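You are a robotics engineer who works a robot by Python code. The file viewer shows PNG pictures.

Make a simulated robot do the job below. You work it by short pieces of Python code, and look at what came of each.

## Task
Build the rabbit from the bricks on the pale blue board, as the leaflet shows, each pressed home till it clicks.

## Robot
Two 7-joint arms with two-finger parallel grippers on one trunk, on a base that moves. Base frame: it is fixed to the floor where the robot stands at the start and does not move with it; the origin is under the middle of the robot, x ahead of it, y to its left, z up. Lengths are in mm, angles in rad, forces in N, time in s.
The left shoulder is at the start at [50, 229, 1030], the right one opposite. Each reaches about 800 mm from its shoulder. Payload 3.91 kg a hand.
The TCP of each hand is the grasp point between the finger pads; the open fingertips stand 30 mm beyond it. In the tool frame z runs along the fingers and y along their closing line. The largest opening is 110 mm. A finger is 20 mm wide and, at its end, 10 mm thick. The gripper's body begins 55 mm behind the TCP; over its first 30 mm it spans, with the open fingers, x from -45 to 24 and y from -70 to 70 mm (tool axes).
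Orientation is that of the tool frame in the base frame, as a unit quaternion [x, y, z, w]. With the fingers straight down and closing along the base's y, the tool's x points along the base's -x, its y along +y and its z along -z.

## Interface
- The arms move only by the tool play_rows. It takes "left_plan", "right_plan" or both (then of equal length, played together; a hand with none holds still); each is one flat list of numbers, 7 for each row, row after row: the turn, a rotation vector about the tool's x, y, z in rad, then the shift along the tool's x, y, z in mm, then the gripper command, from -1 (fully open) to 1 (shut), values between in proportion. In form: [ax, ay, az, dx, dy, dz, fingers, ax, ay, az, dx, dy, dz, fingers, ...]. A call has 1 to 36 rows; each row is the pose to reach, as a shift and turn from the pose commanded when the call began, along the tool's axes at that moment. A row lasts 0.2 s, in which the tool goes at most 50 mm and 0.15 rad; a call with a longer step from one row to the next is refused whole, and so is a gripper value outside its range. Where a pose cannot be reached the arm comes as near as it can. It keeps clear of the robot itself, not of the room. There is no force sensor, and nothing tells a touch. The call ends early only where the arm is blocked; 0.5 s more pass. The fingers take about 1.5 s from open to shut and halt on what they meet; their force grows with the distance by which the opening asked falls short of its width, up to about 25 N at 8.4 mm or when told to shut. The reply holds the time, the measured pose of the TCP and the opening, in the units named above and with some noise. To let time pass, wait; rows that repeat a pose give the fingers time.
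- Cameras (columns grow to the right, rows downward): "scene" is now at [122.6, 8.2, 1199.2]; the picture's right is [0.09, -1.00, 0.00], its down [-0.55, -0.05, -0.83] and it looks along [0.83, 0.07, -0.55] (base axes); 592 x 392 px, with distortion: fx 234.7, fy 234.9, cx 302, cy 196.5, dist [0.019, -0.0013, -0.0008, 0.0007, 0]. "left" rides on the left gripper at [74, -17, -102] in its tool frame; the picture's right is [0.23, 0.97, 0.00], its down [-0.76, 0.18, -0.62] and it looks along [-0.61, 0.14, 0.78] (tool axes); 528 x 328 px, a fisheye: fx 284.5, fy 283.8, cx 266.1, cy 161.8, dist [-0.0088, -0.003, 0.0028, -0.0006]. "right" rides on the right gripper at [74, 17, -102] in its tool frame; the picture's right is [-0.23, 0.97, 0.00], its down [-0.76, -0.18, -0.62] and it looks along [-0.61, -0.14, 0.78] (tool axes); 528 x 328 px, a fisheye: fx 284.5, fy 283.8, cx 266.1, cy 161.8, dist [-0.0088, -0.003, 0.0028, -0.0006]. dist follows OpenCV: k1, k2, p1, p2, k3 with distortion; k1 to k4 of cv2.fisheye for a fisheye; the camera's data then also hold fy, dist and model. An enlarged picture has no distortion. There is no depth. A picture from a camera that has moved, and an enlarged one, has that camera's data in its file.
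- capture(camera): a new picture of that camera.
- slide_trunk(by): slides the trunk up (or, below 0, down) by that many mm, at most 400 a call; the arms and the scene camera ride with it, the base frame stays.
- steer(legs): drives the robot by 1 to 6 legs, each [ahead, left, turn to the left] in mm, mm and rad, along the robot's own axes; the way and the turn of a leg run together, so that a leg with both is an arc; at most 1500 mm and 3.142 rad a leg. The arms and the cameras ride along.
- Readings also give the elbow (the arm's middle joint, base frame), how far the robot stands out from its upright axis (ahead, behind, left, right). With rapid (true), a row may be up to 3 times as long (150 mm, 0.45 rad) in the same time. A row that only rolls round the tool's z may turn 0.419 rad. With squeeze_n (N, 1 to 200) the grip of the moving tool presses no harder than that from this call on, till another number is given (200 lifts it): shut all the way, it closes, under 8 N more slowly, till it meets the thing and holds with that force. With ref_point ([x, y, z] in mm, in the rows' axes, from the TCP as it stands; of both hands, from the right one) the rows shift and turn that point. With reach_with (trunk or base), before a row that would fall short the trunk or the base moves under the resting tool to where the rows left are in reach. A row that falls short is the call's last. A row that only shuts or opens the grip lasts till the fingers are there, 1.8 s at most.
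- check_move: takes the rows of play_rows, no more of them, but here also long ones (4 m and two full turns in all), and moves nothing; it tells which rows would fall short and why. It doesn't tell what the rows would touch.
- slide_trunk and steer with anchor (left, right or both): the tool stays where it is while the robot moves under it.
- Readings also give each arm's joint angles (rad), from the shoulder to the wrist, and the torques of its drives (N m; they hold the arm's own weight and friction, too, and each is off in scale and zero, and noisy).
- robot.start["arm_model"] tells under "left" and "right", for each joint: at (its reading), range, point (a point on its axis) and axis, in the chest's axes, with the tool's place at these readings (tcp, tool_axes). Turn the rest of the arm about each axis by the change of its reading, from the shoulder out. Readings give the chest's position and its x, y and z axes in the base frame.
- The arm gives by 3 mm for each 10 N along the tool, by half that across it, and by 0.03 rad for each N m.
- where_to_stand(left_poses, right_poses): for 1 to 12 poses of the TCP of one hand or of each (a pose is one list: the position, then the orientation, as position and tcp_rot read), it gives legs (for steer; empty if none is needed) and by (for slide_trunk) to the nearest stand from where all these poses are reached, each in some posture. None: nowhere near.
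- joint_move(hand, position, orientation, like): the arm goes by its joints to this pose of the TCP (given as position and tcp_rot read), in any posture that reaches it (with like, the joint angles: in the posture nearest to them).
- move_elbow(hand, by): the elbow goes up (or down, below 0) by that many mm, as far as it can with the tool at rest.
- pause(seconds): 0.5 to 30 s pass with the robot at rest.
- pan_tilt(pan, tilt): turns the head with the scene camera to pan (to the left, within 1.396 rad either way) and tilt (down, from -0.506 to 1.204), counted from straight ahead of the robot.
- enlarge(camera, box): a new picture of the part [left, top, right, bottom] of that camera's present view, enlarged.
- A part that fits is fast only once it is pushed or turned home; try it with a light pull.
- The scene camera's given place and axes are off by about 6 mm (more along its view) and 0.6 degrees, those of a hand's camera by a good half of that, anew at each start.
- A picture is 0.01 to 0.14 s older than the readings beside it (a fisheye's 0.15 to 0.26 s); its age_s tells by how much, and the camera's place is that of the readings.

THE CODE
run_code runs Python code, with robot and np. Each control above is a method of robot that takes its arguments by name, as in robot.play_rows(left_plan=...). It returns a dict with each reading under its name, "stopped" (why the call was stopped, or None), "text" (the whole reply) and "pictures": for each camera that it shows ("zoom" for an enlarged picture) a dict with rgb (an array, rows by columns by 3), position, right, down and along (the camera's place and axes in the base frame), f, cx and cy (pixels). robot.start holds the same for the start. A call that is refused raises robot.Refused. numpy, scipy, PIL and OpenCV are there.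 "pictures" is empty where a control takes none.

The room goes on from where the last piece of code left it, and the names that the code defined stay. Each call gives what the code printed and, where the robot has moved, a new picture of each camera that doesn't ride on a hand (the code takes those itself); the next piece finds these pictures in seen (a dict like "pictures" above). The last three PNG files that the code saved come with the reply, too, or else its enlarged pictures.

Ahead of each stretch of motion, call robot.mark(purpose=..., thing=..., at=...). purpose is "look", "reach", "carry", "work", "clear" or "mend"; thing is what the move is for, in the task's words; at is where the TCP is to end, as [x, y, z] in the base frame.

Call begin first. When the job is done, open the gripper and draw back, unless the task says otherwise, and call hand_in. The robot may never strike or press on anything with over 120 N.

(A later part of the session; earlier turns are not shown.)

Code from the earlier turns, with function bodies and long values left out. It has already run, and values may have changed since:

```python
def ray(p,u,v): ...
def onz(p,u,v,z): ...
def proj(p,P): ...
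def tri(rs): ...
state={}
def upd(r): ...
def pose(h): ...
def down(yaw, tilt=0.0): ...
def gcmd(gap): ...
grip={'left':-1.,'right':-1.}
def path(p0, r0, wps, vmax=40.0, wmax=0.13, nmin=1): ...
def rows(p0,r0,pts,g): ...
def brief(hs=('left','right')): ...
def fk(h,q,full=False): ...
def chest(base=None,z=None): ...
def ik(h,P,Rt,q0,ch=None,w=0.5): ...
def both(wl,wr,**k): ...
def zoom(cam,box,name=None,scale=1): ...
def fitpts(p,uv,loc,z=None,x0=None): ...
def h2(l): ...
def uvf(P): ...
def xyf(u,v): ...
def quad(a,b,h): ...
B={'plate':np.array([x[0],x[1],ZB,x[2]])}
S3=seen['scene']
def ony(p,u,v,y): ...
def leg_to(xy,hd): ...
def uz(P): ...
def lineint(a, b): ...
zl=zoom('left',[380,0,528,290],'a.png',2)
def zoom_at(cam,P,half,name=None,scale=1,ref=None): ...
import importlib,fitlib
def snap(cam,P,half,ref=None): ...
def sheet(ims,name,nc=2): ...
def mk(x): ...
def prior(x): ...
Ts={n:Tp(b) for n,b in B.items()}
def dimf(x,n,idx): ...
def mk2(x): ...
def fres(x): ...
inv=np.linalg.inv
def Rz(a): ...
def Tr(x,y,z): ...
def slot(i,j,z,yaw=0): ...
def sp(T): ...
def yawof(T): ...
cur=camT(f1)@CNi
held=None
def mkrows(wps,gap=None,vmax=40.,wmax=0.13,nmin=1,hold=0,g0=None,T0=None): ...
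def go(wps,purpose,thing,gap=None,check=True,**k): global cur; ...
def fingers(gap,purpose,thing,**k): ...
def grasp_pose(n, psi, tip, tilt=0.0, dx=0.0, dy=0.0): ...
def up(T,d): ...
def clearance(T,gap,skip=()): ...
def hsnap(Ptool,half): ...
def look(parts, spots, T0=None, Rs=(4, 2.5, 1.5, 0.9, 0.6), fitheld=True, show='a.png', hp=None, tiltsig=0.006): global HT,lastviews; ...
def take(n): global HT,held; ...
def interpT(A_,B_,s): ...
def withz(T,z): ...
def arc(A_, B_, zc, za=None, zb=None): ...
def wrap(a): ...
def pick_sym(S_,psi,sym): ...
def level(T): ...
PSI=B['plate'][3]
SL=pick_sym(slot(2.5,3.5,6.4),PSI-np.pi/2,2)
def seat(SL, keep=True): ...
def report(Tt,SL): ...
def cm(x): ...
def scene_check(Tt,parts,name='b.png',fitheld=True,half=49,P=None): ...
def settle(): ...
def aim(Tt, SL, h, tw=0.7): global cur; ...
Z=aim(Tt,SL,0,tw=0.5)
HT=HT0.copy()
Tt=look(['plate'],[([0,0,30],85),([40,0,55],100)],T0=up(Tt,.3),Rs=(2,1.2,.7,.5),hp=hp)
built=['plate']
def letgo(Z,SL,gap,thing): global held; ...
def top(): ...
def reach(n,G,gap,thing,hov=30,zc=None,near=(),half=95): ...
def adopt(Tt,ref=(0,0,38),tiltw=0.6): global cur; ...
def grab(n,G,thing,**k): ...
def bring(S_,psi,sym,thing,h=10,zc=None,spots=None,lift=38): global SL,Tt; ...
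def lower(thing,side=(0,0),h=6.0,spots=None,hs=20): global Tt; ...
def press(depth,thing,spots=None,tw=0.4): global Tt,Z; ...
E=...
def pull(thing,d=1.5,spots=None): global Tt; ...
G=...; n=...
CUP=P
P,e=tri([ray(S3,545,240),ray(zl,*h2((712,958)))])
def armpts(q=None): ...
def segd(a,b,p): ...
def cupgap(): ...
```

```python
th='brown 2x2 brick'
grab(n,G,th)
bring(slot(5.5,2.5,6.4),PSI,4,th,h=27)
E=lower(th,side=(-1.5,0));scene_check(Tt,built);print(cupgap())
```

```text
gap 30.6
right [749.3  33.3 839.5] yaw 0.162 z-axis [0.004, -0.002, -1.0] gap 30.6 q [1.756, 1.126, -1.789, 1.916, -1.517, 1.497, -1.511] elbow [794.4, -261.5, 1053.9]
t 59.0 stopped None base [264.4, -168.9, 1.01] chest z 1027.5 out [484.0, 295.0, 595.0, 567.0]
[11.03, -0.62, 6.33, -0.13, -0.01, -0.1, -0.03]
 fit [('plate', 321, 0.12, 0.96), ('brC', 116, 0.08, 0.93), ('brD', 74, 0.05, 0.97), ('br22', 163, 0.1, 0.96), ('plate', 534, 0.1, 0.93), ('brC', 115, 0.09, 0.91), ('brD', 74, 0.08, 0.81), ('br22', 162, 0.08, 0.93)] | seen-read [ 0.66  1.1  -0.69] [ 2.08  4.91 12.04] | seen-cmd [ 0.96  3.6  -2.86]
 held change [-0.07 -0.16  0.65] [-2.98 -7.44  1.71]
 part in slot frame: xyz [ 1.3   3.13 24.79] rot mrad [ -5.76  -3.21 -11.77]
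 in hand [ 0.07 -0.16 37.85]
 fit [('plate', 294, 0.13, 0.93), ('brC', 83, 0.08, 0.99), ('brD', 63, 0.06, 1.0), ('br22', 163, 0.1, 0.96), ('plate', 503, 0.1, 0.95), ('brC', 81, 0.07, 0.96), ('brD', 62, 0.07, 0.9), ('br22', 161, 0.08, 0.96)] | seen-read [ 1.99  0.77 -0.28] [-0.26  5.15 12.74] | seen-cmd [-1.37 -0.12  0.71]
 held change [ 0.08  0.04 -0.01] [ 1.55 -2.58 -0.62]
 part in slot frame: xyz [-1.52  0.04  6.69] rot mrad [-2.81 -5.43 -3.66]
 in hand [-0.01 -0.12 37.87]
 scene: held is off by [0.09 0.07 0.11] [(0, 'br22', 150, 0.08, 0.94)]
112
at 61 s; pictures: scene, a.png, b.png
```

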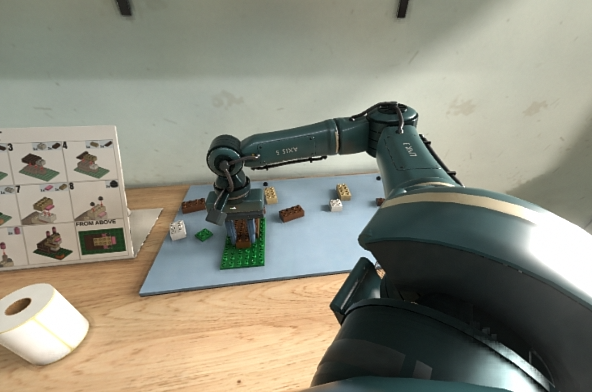

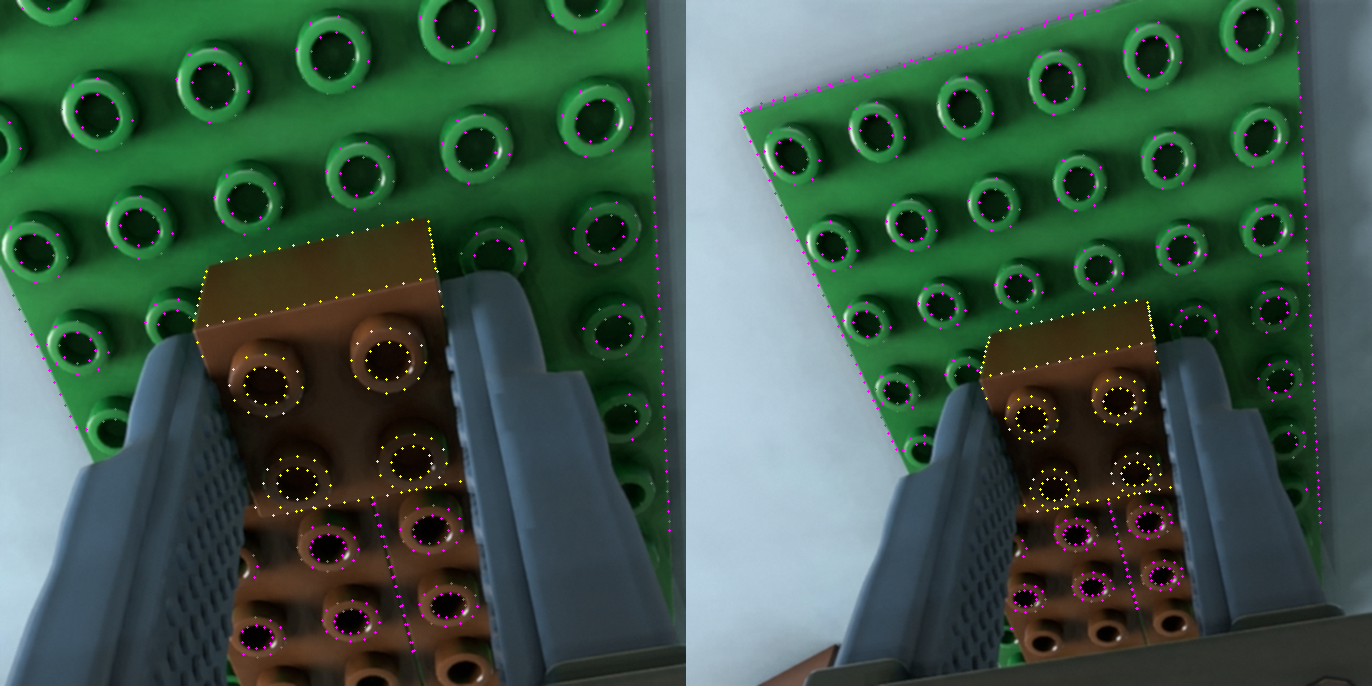

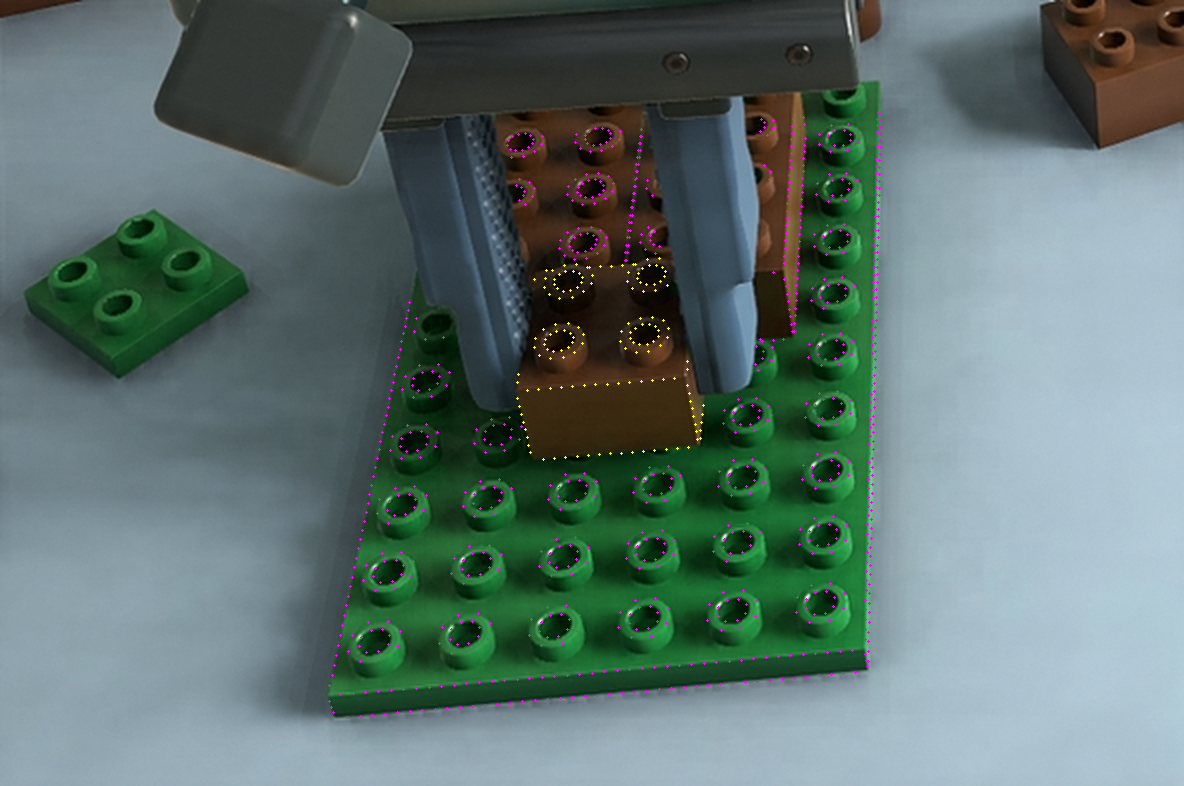

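```python
def exact(wps,purpose,thing,**k):
    global cur
    p0,r0=sp(cur);robot.mark(purpose=purpose,thing=thing,at=[float(v) for v in wps[-1][:3,3]])
    r=upd(robot.play_rows(right_plan=rows(p0,r0,[sp(w) for w in wps],grip['right']),**k));cur=wps[-1].copy()
    if r['stopped']: print('STOPPED',r['stopped']);cur=T4(*pose('right'));raise RuntimeError(r['stopped'])
def press(depth,thing,spots=None,tw=0.5,show='a.png'):
    global Tt,Z
    h0=(inv(SL)@Tt@HT)[2,3];Z=aim(Tt,SL,0,tw=tw)
    hs=[min(h0,5.5),3.2]+list(np.linspace(3.2,-depth,int(np.ceil((depth+3.2)/3.5))+1)[1:])
    exact([up(Z,h) for h in hs],'work',thing+' (press home)');settle();print(state['right_joint torques'])
    Tt=look(built,spots or [([0,0,30],85),([40,0,55],110)],T0=Z,Rs=(2.5,1.5,1,.6,.45),hp=[.7,.7,1,.004,.004,.004],show=show)
    E=report(Tt,SL);print(' in hand',HT[:3,3]);return E
def home(E): return abs(E[2,3])<0.45 and np.abs(E[:2,3]).max()<0.6
E=press(9,th);scene_check(Tt,built)
if home(E) and pull(th):
    letgo(Z,SL,42,th)
    n='brB';G=grasp_pose(n,B[n][3]+np.pi/2,8.5);th='brown 2x4 brick'
    reach(n,G,76,th,near=['tan1','bc1']);
```

```text
[5.19, -0.86, 1.99, -0.74, -0.51, -1.03, -0.08]
 fit [('plate', 282, 0.13, 0.92), ('brC', 81, 0.11, 0.96), ('brD', 66, 0.07, 1.0), ('br22', 163, 0.09, 0.98), ('plate', 482, 0.11, 0.95), ('brC', 76, 0.09, 1.0), ('brD', 64, 0.08, 0.97), ('br22', 162, 0.09, 0.96)] | seen-read [ 0.71  1.   -0.55] [-0.99  6.37 13.72] | seen-cmd [0.23 0.09 9.1 ]
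 held change [ 0.27 -0.06 -0.55] [ 2.57  0.49 -0.12]
 part in slot frame: xyz [ 0.59  0.1  -0.44] rot mrad [ 3.7  -4.11  3.23]
 in hand [-0.28 -0.18 38.41]
 scene: held is off by [0.1  0.09 0.12] [(0, 'br22', 128, 0.09, 0.92)]
 fit [('plate', 282, 0.12, 0.93), ('brC', 81, 0.11, 0.96), ('brD', 66, 0.07, 1.0), ('br22', 163, 0.09, 0.98), ('plate', 475, 0.11, 0.93), ('brC', 76, 0.09, 0.99), ('brD', 64, 0.09, 0.98), ('br22', 163, 0.09, 0.97)] | seen-read [ 1.75  0.62 -3.33] [-3.01 -2.05 12.33] | seen-cmd [ 0.23  0.05 -1.38]
 held change [ 0.02  0.05 -0.05] [1.92 0.09 0.31]
 part in slot frame: xyz [ 0.6   0.13 -0.47] rot mrad [ 6.28 -4.01  3.94]
 HOLDS
 clearance {}
right [873.1 -71.7 837.9] yaw 0.557 z-axis [0.01, 0.007, -1.0] gap 75.7 q [1.71, 1.442, -1.723, 1.747, -1.562, 1.548, -2.382] elbow [772.8, -357.1, 1033.5]
t 68.0 stopped None base [264.4, -168.9, 1.01] chest z 1027.2 out [452.0, 295.0, 595.0, 590.0]
 fit [('brB', 320, 0.1, 0.84), ('tan1', 58, 0.17, 0.93)] | seen-read [ 3.01 -0.83 -0.24] [-1.13  9.06 -1.07] | seen-cmd [3.74 0.74 0.26]
 seen-cmd rot (base axes, mrad) [-1.56  1.88 13.  ]
at 68 s; pictures: scene, b.png, c.png, a.png
```

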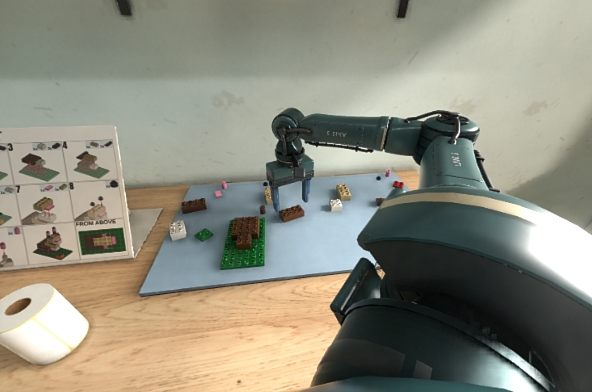

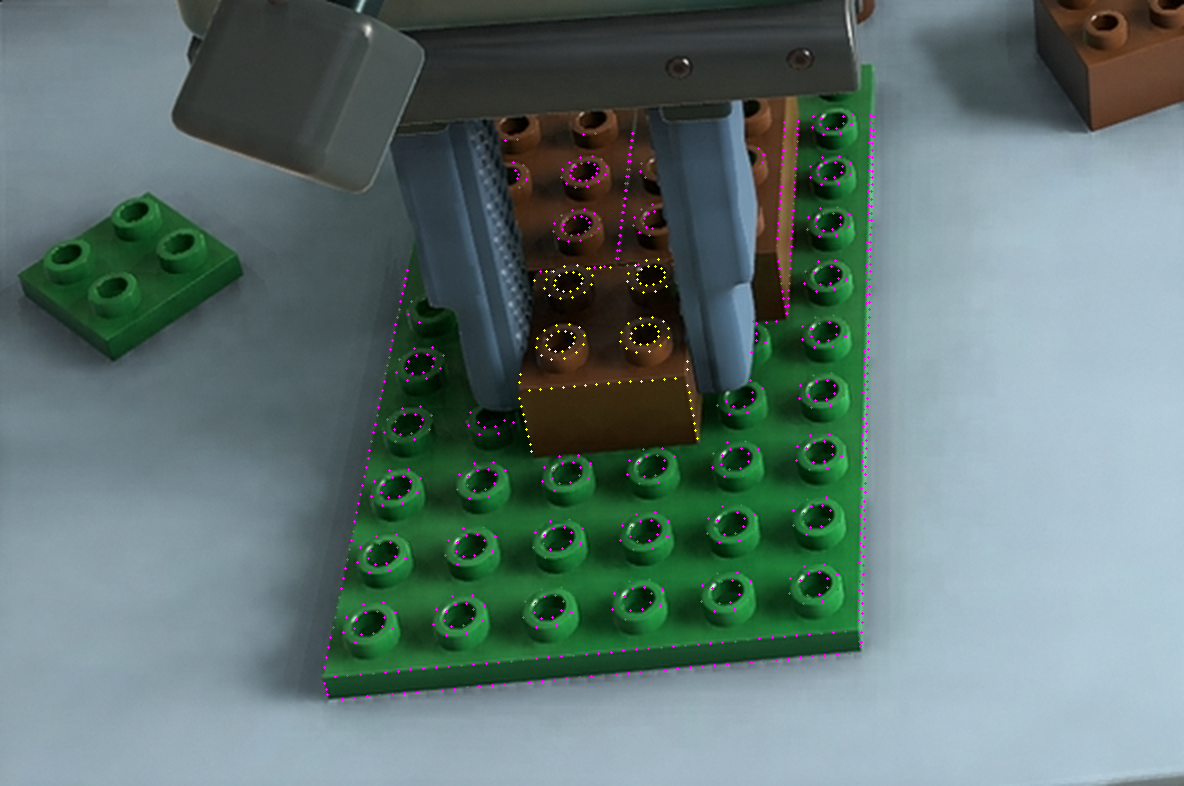

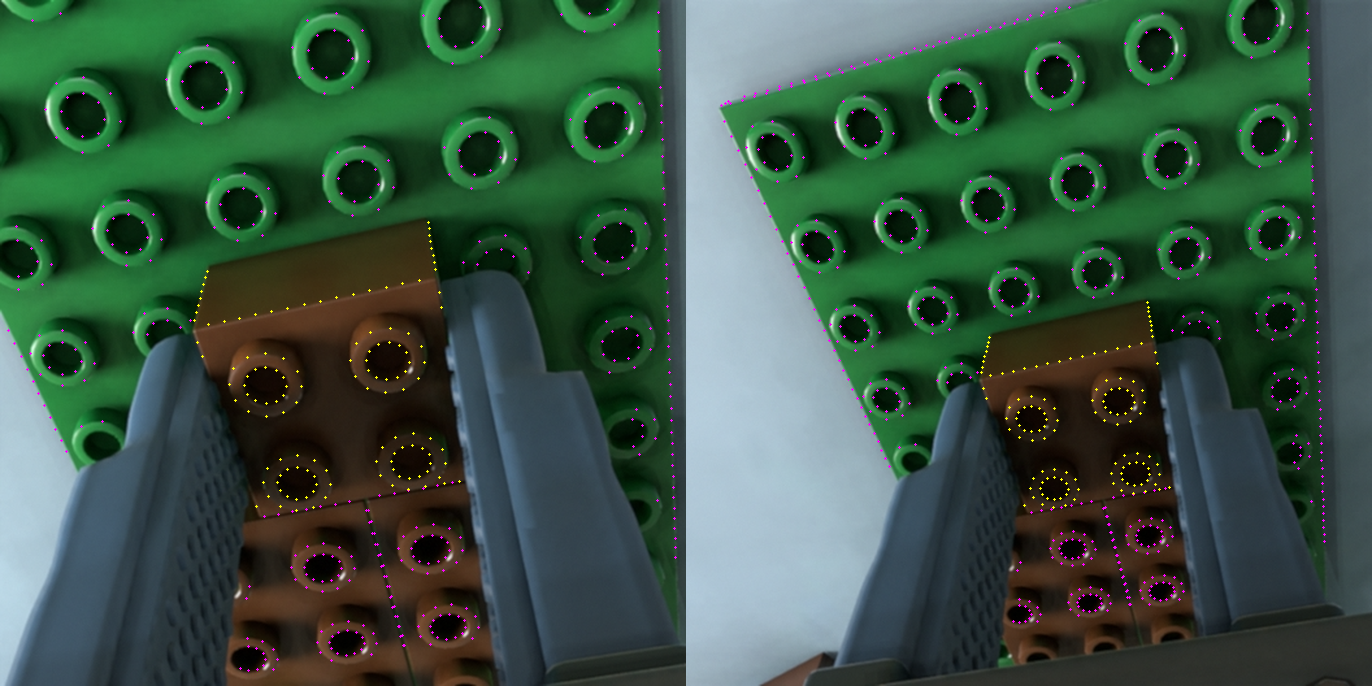

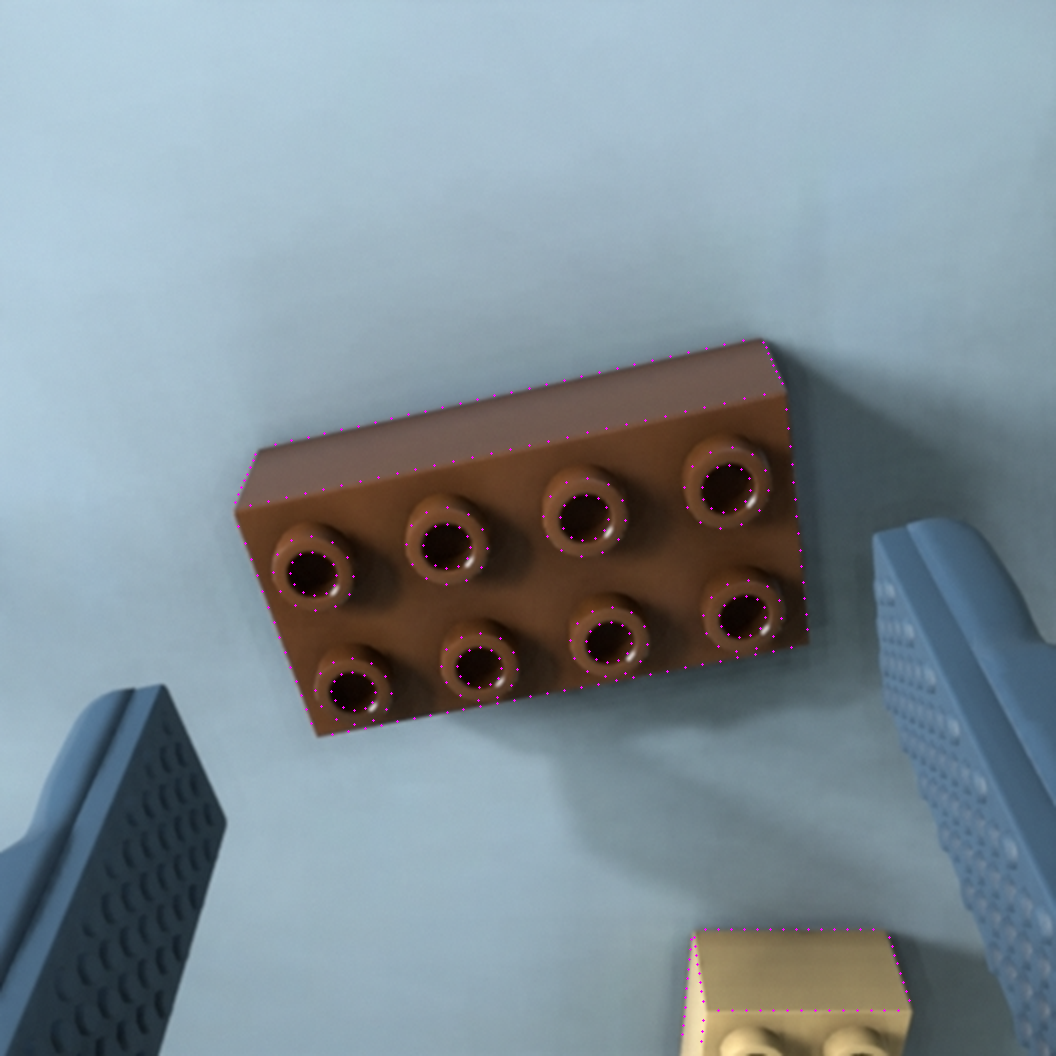

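```python
src=open('fitlib.py').read().replace("hidden(Tc[:3,3],W[i],occ)","hidden(Tc[:3,3],W[i]+np.outer(K[i]==1,[0,0,0.8]),occ)")
src=src.replace("RS=4.7,RI=2.8,SH=4.4,BH=19.2,PH=6.4,G=0.1,LIP=3.4","RS=4.65,RI=2.7,SH=4.4,BH=19.2,PH=6.4,G=0.14,LIP=6.2")
open('fitlib.py','w').write(src);importlib.reload(fitlib);from fitlib import *
grab(n,G,th)
bring(slot(1.5,2.5,25.6,np.pi/2),PSI,2,th,h=11)
scene_check(Tt,built);
```

```text
Traceback (most recent call last):
  File "code39", line 4, in <module>
    open('fitlib.py','w').write(src);importlib.reload(fitlib);from fitlib import *
                                     ~~~~~~~~~~~~~~~~^^^^^^^^
ImportError: module fitlib not in sys.modules
at 68 s; pictures: none, as the robot has not moved
```

```python
exec(open('fitlib.py').read());print(DIM)
grab(n,G,th)
bring(slot(1.5,2.5,25.6,np.pi/2),PSI,2,th,h=11)
scene_check(Tt,built);
```

```text
{'P': 16.0, 'RS': 4.65, 'RI': 2.7, 'SH': 4.4, 'BH': 19.2, 'PH': 6.4, 'G': 0.14, 'LIP': 6.2}
 gap 62.7
Traceback (most recent call last):
  File "code40", line 4, in <module>
    bring(slot(1.5,2.5,25.6,np.pi/2),PSI,2,th,h=11)
    ~~~~~^^^^^^^^^^^^^^^^^^^^^^^^^^^^^^^^^^^^^^^^^^
  File "code33", line 16, in bring
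    go(arc(cur,H,zc),'carry',thing);settle();brief(['right']);print(state['right_joint torques'])
    ~~^^^^^^^^^^^^^^^^^^^^^^^^^^^^^
  File "code23", line 23, in go
    if 'short' in c: raise RuntimeError(c)
                     ^^^^^^^^^^^^^^^^^^^^^
RuntimeError: right hand would fall short: row 9, 10, 11, 12, 13, 14 (row 9: the arm is stretched; short by 36.0 mm and 0.087 rad; no clear posture reaches the last pose from here; it does with the base 300.0 mm ahead and 0.0 to the left; with reach_with the robot looks for a place from which the rows are in reach)
at 70 s; pictures: scene
```

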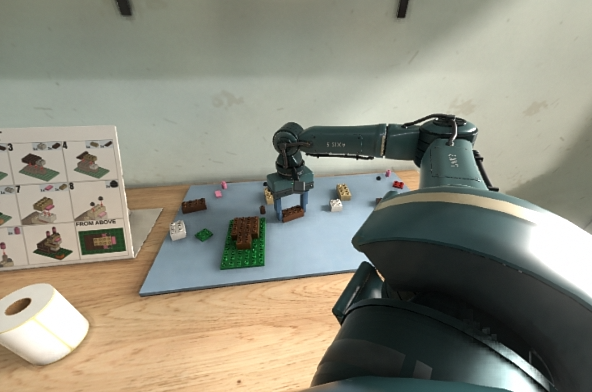

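```python
print(held);Ts[held]=cur@HT;n='brB';take(n);print(HT[:3,3],bp(Ts['bk2']),B['bk2'])
bring(slot(1.5,2.5,25.6,np.pi/2),PSI,2,th,h=11)
scene_check(Tt,built);
```

```text
bk2
[ 0.   0.  38.5] [1093.18 -356.53  770.33   -0.28] [1093.18 -356.53  770.33   -0.28]
right [810.4  40.8 847.3] yaw 0.166 z-axis [0.008, -0.001, -1.0] gap 62.7 q [1.765, 1.112, -1.791, 1.703, -1.497, 1.513, -1.714] elbow [794.3, -257.8, 1051.7]
t 73.2 stopped None base [264.4, -168.9, 1.01] chest z 1025.9 out [523.0, 295.0, 595.0, 563.0]
[11.61, -1.26, 6.02, -0.39, -0.01, -0.12, -0.04]
 fit [('plate', 101, 0.1, 0.86), ('brC', 149, 0.15, 0.93), ('brD', 114, 0.12, 0.98), ('brB', 293, 0.09, 0.97), ('plate', 237, 0.15, 0.91), ('brC', 155, 0.12, 0.92), ('brD', 157, 0.12, 0.96), ('br22', 102, 0.13, 0.93), ('brB', 292, 0.09, 0.95)] | seen-read [ 2.27 -0.73 -0.43] [ 4.18  2.15 13.86] | seen-cmd [-2.    0.65  0.43]
 held change [ 0.14  1.11 -0.42] [0.75 1.06 0.8 ]
 part in slot frame: xyz [-0.69 -0.63 11.01] rot mrad [  3.99  -2.15 -11.26]
 in hand [-1.11 -0.14 38.92]
 scene: held is off by [0.3  0.05 0.37] [(0, 'brB', 275, 0.1, 0.91)]
at 73 s; pictures: scene, a.png, b.png
```

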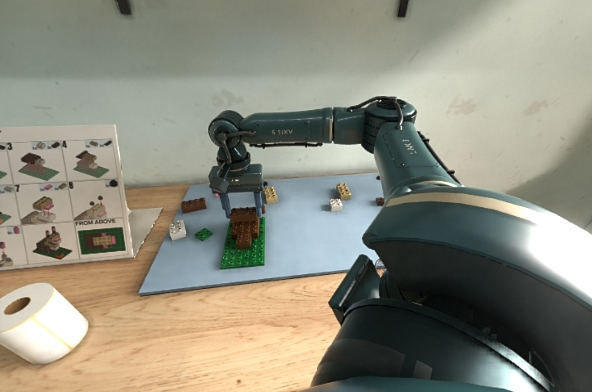

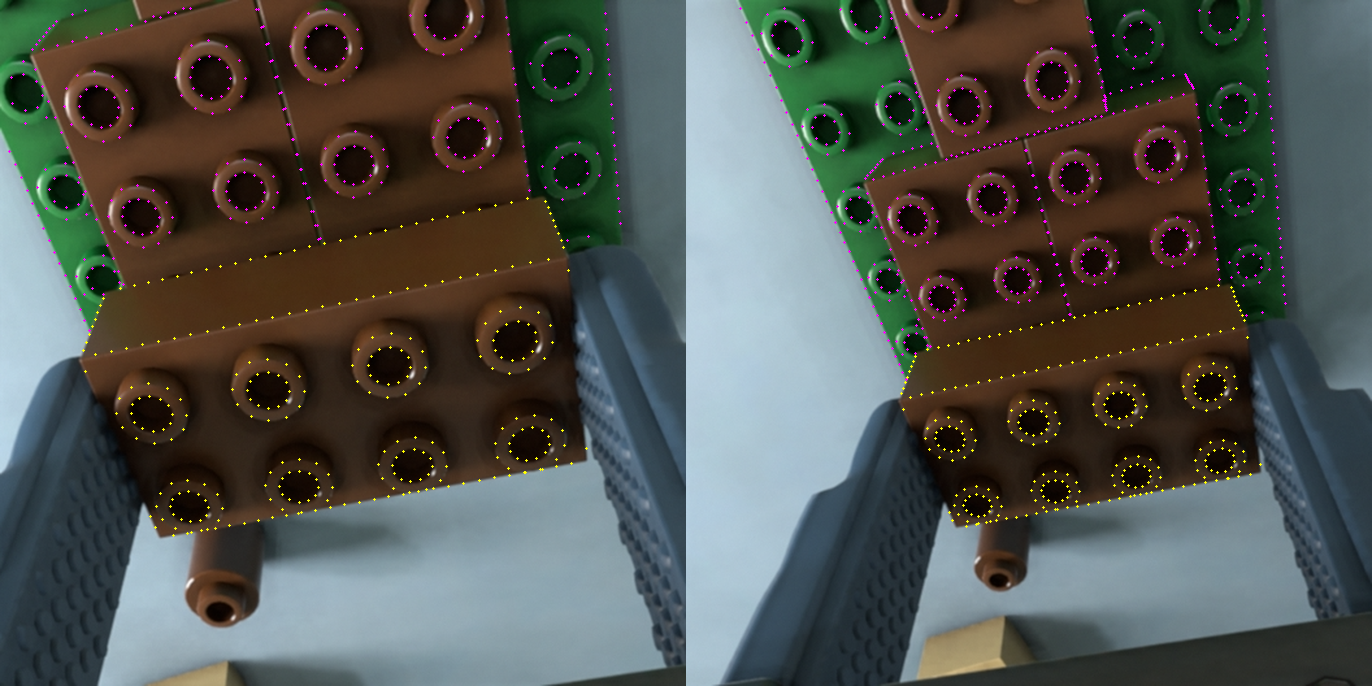

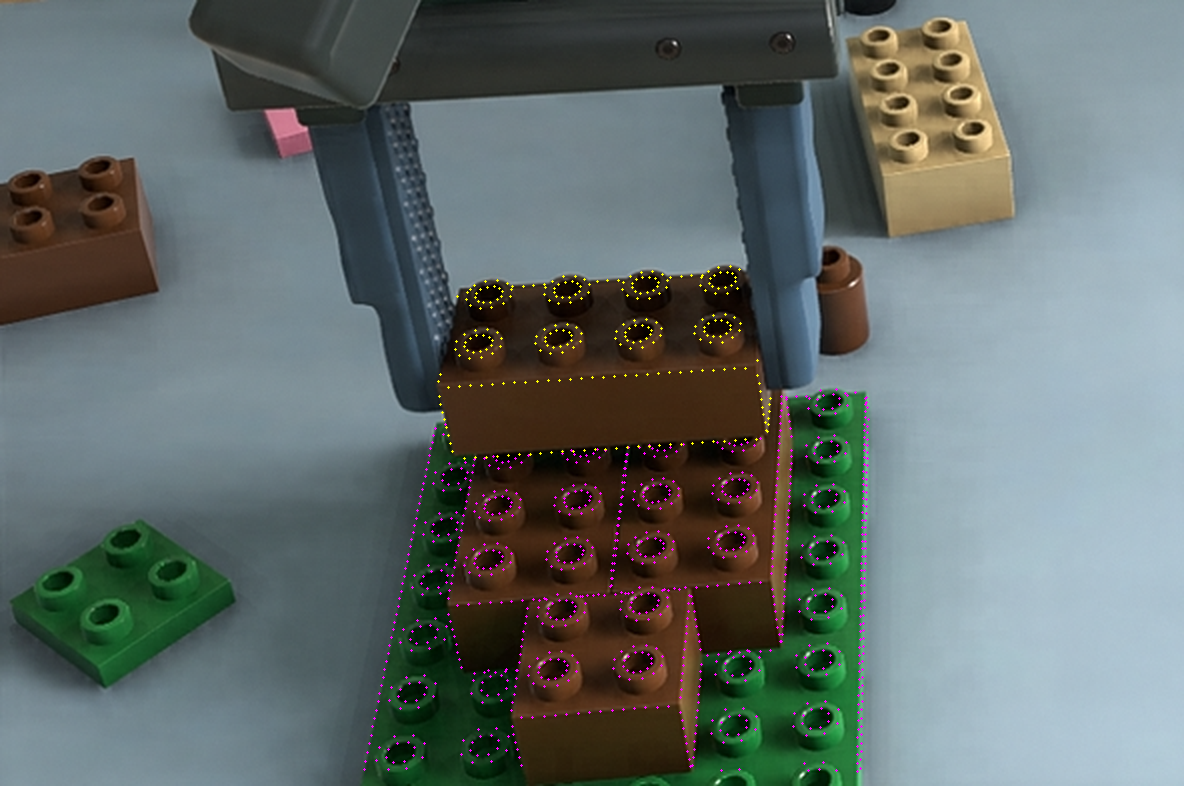

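```python
E=lower(th);E=press(14,th);scene_check(Tt,built)
if home(E) and pull(th):
    letgo(Z,SL,74,th)
    n='brA';G=grasp_pose(n,B[n][3]+np.pi/2,8.5,tilt=0.10)
    reach(n,G,76,th,near=['tile','pk1']);
```

```text
fit [('plate', 96, 0.11, 0.85), ('brC', 147, 0.16, 0.94), ('brD', 112, 0.13, 0.97), ('brB', 296, 0.09, 0.98), ('plate', 227, 0.14, 0.87), ('brC', 153, 0.12, 0.93), ('brD', 153, 0.12, 0.93), ('br22', 100, 0.14, 0.91), ('brB', 291, 0.09, 0.96)] | seen-read [ 1.72 -0.38 -0.52] [ 2.78  2.65 15.33] | seen-cmd [ 0.17 -0.13 -0.16]
 held change [ 0.01  0.01 -0.01] [-0.03  0.02 -0.21]
 part in slot frame: xyz [0.23 0.25 5.83] rot mrad [ 3.59 -2.21 -3.23]
 in hand [-1.12 -0.15 38.94]
[1.75, -2.35, -0.36, 0.43, 0.11, -1.41, -0.07]
 fit [('plate', 89, 0.09, 0.91), ('brC', 149, 0.15, 0.95), ('brD', 116, 0.15, 0.99), ('br22', 6, 0.05, 1.0), ('brB', 298, 0.09, 0.98), ('plate', 228, 0.14, 0.89), ('brC', 150, 0.12, 0.95), ('brD', 150, 0.12, 0.95), ('br22', 101, 0.12, 0.92), ('brB', 294, 0.1, 0.97)] | seen-read [ 1.92  0.84 -0.24] [ 0.38  0.92 18.96] | seen-cmd [ 0.45  0.05 13.45]
 held change [ 0.03 -0.09  0.19] [-0.89 -0.91  0.18]
 part in slot frame: xyz [-0.09  0.48 -0.36] rot mrad [3.98 1.6  1.97]
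 in hand [-1.02 -0.18 38.75]
 scene: held is off by [0.17 0.08 0.23] [(0, 'brB', 276, 0.11, 0.86)]
 fit [('plate', 89, 0.09, 0.89), ('brC', 149, 0.15, 0.94), ('brD', 116, 0.15, 0.99), ('br22', 6, 0.06, 1.0), ('brB', 299, 0.09, 0.99), ('plate', 228, 0.14, 0.89), ('brC', 151, 0.13, 0.92), ('brD', 152, 0.12, 0.95), ('br22', 101, 0.13, 0.89), ('brB', 293, 0.09, 0.97)] | seen-read [ 2.17 -0.65 -1.41] [ 0.07 -6.08 19.21] | seen-cmd [ 0.44  0.01 -2.01]
 held change [-0.02 -0.03  0.03] [-0.55 -0.55 -0.34]
 part in slot frame: xyz [-0.09  0.45 -0.29] rot mrad [3.85 1.56 1.94]
 HOLDS
 clearance {}
right [879.3 213.6 841.4] yaw 0.453 z-axis [0.095, 0.051, -0.994] gap 75.5 q [1.634, 0.48, -1.737, 0.705, -1.501, 1.447, -2.358] elbow [743.5, -72.7, 1041.1]
t 82.0 stopped None base [264.4, -168.9, 1.01] chest z 1025.7 out [693.0, 295.0, 595.0, 414.0]
 fit [('brA', 320, 0.11, 0.86), ('tile', 9, 0.04, 0.78)] | seen-read [0.55 0.2  2.21] [-0.34  5.08  2.18] | seen-cmd [-3.47  0.9   2.18]
 seen-cmd rot (base axes, mrad) [ 4.3   4.54 18.1 ]
at 82 s; pictures: scene, b.png, c.png, a.png
```

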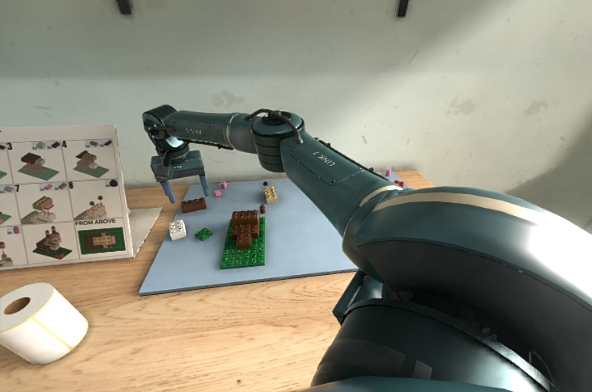

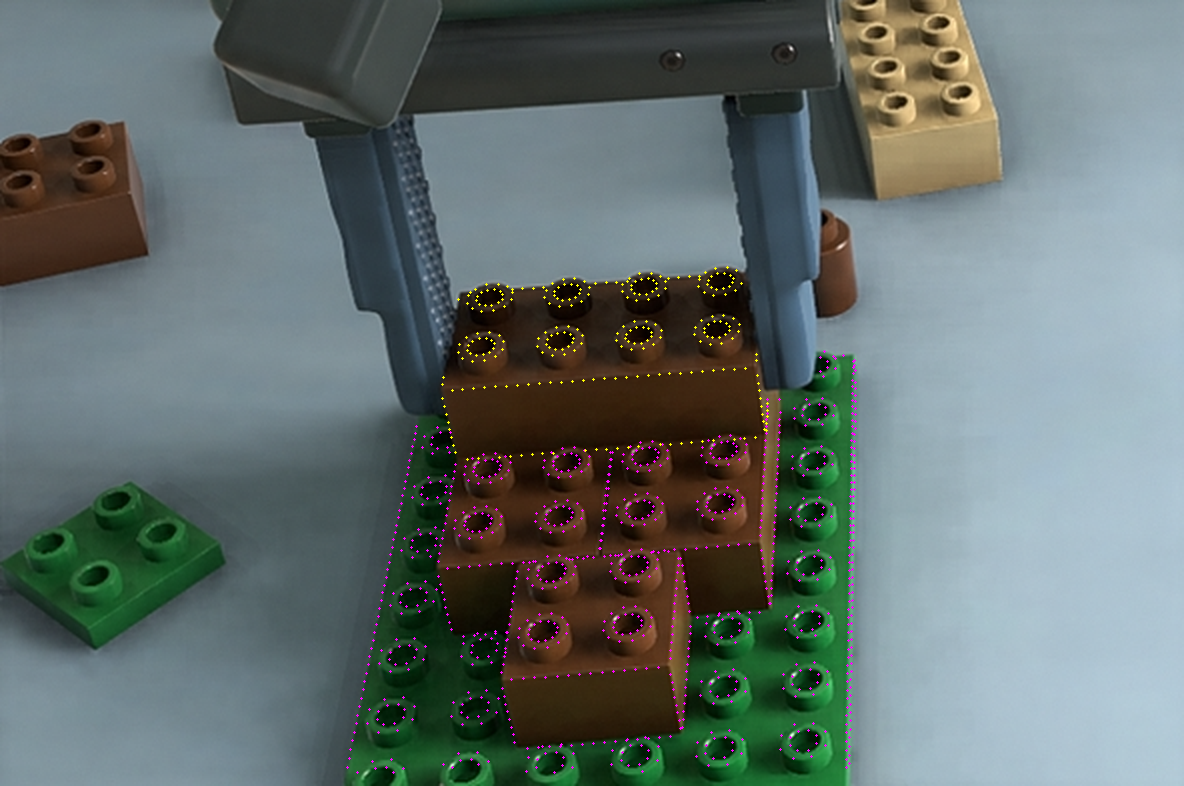

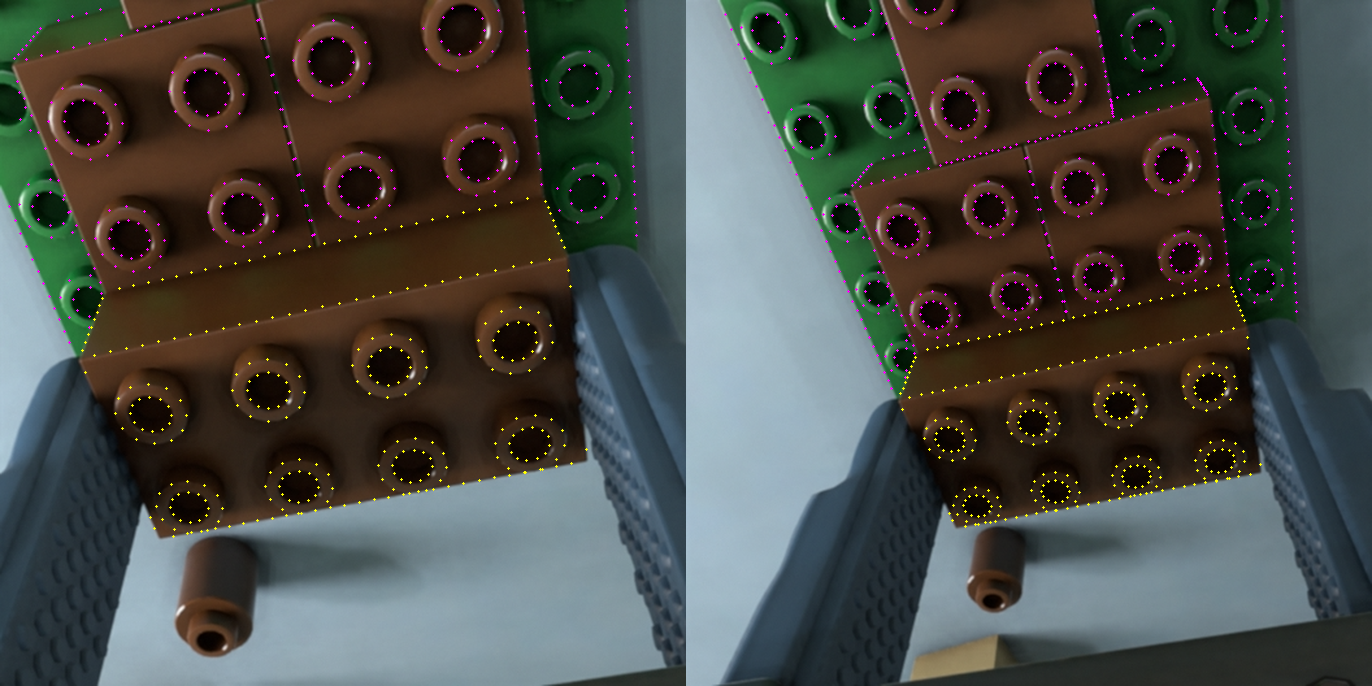

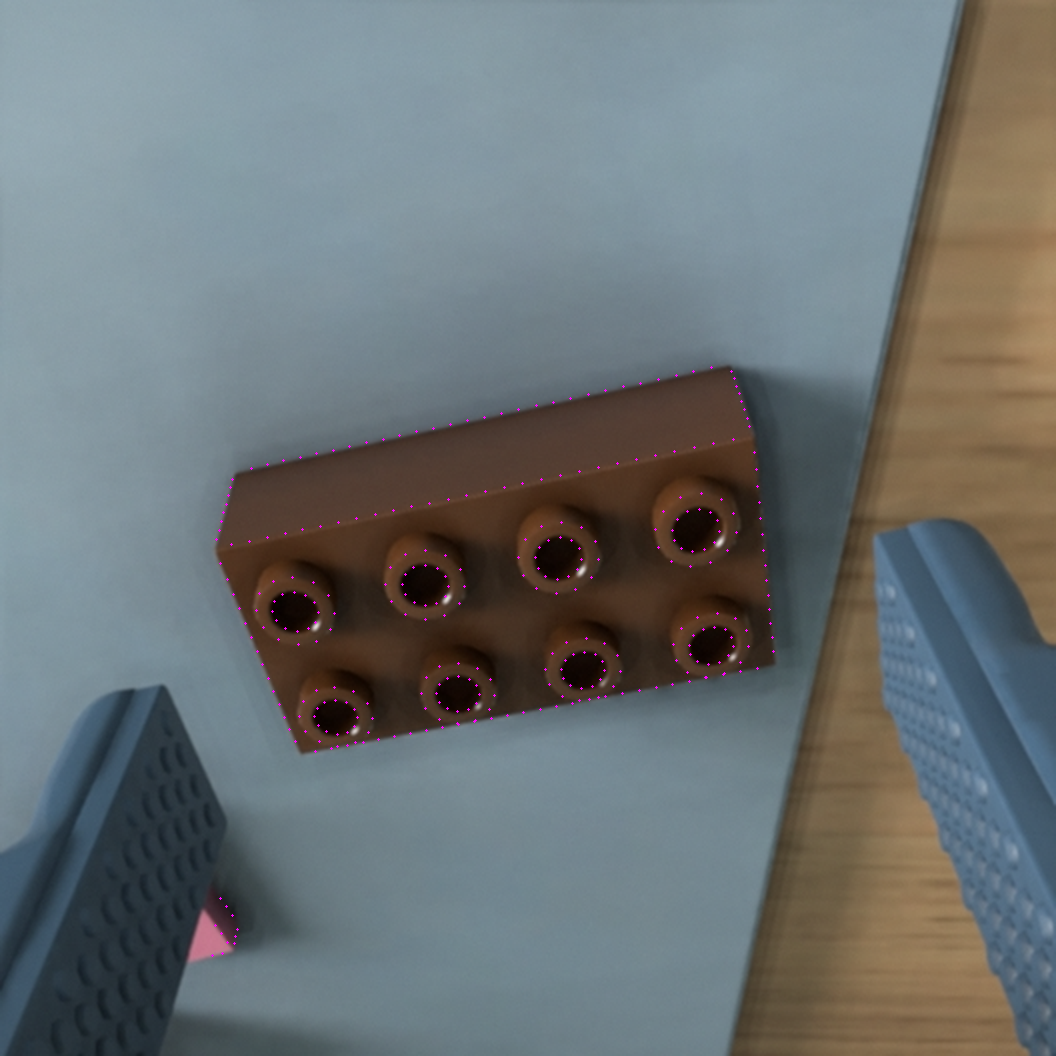

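```python
def reanchor(dx,dy,dyaw):
    global PSI
    c=Ts['plate'][:3,3].copy();D=Tr(dx,dy,0)@Tr(*c)@Rz(dyaw)@Tr(*-c)
    for k in built: Ts[k]=D@Ts[k]
    PSI=bp(Ts['plate'])[3]
reanchor(0.5,0,0.015)
grab(n,G,th)
bring(slot(3.5,2.5,25.6,np.pi/2),PSI,2,th,h=27)
E=lower(th,side=(-1.3,0));scene_check(Tt,built);
```

```text
gap 62.5
right [778.8  34.2 859.5] yaw 0.183 z-axis [0.104, 0.028, -0.994] gap 62.5 q [1.81, 1.14, -1.799, 1.899, -1.588, 1.522, -1.56] elbow [795.5, -268.0, 1061.1]
t 87.2 stopped None base [264.4, -168.9, 1.01] chest z 1028.9 out [496.0, 295.0, 595.0, 569.0]
[10.69, -2.07, 6.3, -0.34, -0.1, -0.13, -0.04]
 fit [('plate', 151, 0.14, 0.91), ('brC', 79, 0.12, 0.86), ('brD', 81, 0.15, 0.86), ('br22', 114, 0.09, 0.92), ('brB', 122, 0.08, 0.95), ('brA', 289, 0.1, 0.95), ('plate', 302, 0.14, 0.88), ('brC', 79, 0.12, 0.86), ('brD', 81, 0.16, 0.88), ('br22', 204, 0.15, 0.84), ('brB', 120, 0.12, 0.89), ('brA', 284, 0.08, 0.93)] | seen-read [ 2.27  0.52 -0.82] [2.07 0.48 3.14] | seen-cmd [ 0.26  0.46 -1.44]
 held change [ 0.07 -0.99  0.11] [6.59 1.09 2.87]
 part in slot frame: xyz [-0.53 -0.5  25.68] rot mrad [10.5   6.16  3.26]
 in hand [ 1.82 -0.07 38.25]
 fit [('plate', 155, 0.13, 0.92), ('brC', 29, 0.16, 0.69), ('brD', 31, 0.14, 0.81), ('br22', 148, 0.11, 0.94), ('brB', 230, 0.07, 0.98), ('brA', 287, 0.09, 0.98), ('plate', 317, 0.15, 0.91), ('brC', 29, 0.18, 0.66), ('brD', 30, 0.14, 0.8), ('br22', 200, 0.13, 0.89), ('brB', 224, 0.08, 0.97), ('brA', 279, 0.06, 0.96)] | seen-read [ 1.53 -1.09 -1.05] [1.47 0.4  3.42] | seen-cmd [ 0.38  0.72 -0.57]
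 held change [ 0.01  0.13 -0.04] [ 3.64 -0.04  0.09]
 part in slot frame: xyz [-0.53  0.33  5.39] rot mrad [ 5.49 -0.72 -4.85]
 in hand [ 1.69 -0.08 38.29]
 scene: held is off by [0.18 0.08 0.22] [(0, 'brA', 282, 0.11, 0.88)]
at 89 s; pictures: scene, a.png, b.png
```

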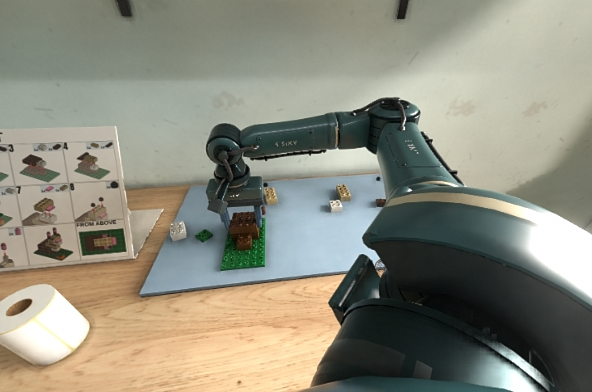

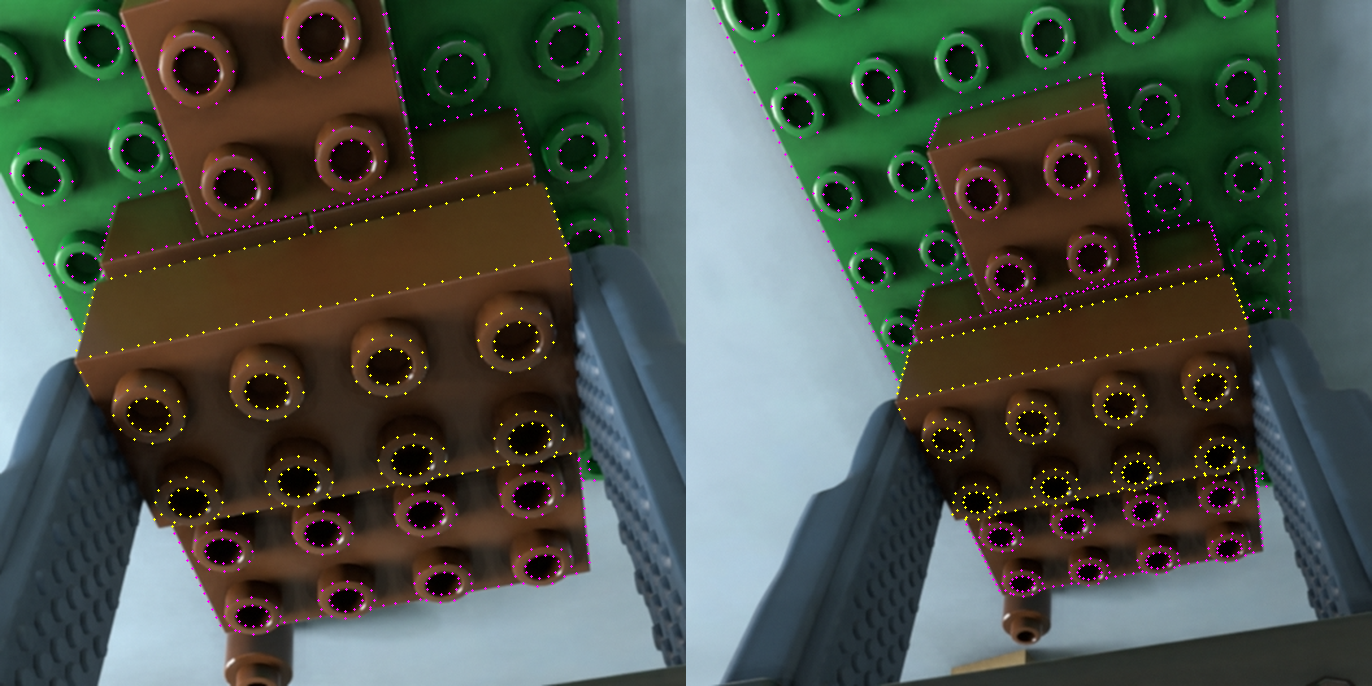

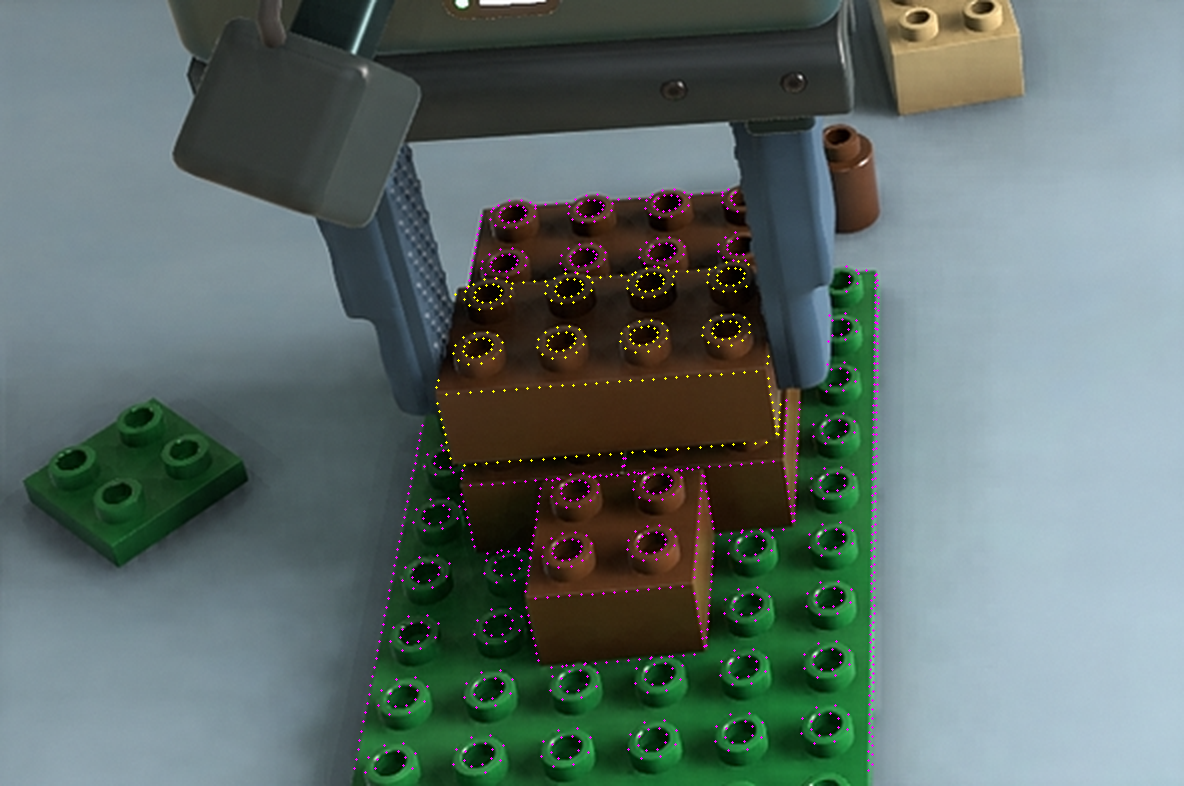

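```python
E=press(14,th);scene_check(Tt,built)
if home(E) and pull(th):
    letgo(Z,SL,74,th)
    n='w22';G=grasp_pose(n,B[n][3],8.5);th='white 2x2 brick'
    reach(n,G,46,th,near=['tan2']);
```

```text
[0.49, -1.91, -1.77, 0.35, 0.38, -1.01, -0.01]
 fit [('plate', 142, 0.11, 0.9), ('brC', 27, 0.27, 0.67), ('brD', 29, 0.14, 0.76), ('br22', 158, 0.14, 0.9), ('brB', 255, 0.09, 0.97), ('brA', 290, 0.09, 0.95), ('plate', 310, 0.14, 0.92), ('brC', 27, 0.34, 0.41), ('brD', 29, 0.13, 0.76), ('br22', 201, 0.13, 0.9), ('brB', 248, 0.09, 0.97), ('brA', 289, 0.08, 0.95)] | seen-read [ 2.01  1.84 -0.34] [0.96 2.85 3.86] | seen-cmd [ 0.18  0.03 13.57]
 held change [ 0.01 -0.36  0.34] [-8.26  0.18 -0.23]
 part in slot frame: xyz [-0.13  0.22 -0.07] rot mrad [4.82 3.52 2.99]
 in hand [ 2.02 -0.09 37.92]
 scene: held is off by [ 0.06 -0.    0.06] [(0, 'brA', 281, 0.09, 0.86)]
 fit [('plate', 142, 0.12, 0.89), ('brC', 27, 0.16, 0.67), ('brD', 29, 0.13, 0.83), ('br22', 157, 0.13, 0.94), ('brB', 255, 0.09, 0.98), ('brA', 289, 0.09, 0.96), ('plate', 312, 0.14, 0.92), ('brC', 27, 0.36, 0.44), ('brD', 29, 0.1, 0.83), ('br22', 200, 0.13, 0.89), ('brB', 248, 0.09, 0.96), ('brA', 288, 0.08, 0.96)] | seen-read [ 0.73  1.   -1.94] [-2.24 -9.66  3.85] | seen-cmd [ 0.17 -0.01 -1.95]
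 held change [-0.01 -0.06  0.04] [-1.81 -0.17 -0.57]
 part in slot frame: xyz [-0.11  0.17 -0.05] rot mrad [3.79 3.3  2.73]
 HOLDS
 clearance {}
right [ 913.8 -197.5  839.6] yaw 0.194 z-axis [0.006, 0.003, -1.0] gap 45.7 q [1.831, 1.744, -1.773, 1.714, -1.611, 1.625, -2.351] elbow [730.2, -437.7, 1010.4]
t 97.9 stopped None base [264.4, -168.9, 1.01] chest z 1024.9 out [452.0, 295.0, 595.0, 622.0]
 fit [('w22', 177, 0.09, 0.93), ('tan2', 113, 0.08, 0.95)] | seen-read [ 1.7  -1.25  0.64] [-0.22  2.33 -3.75] | seen-cmd [ 0.46 -2.3   0.46]
 seen-cmd rot (base axes, mrad) [ 1.57 -2.19  7.83]
at 98 s; pictures: scene, b.png, c.png, a.png
```

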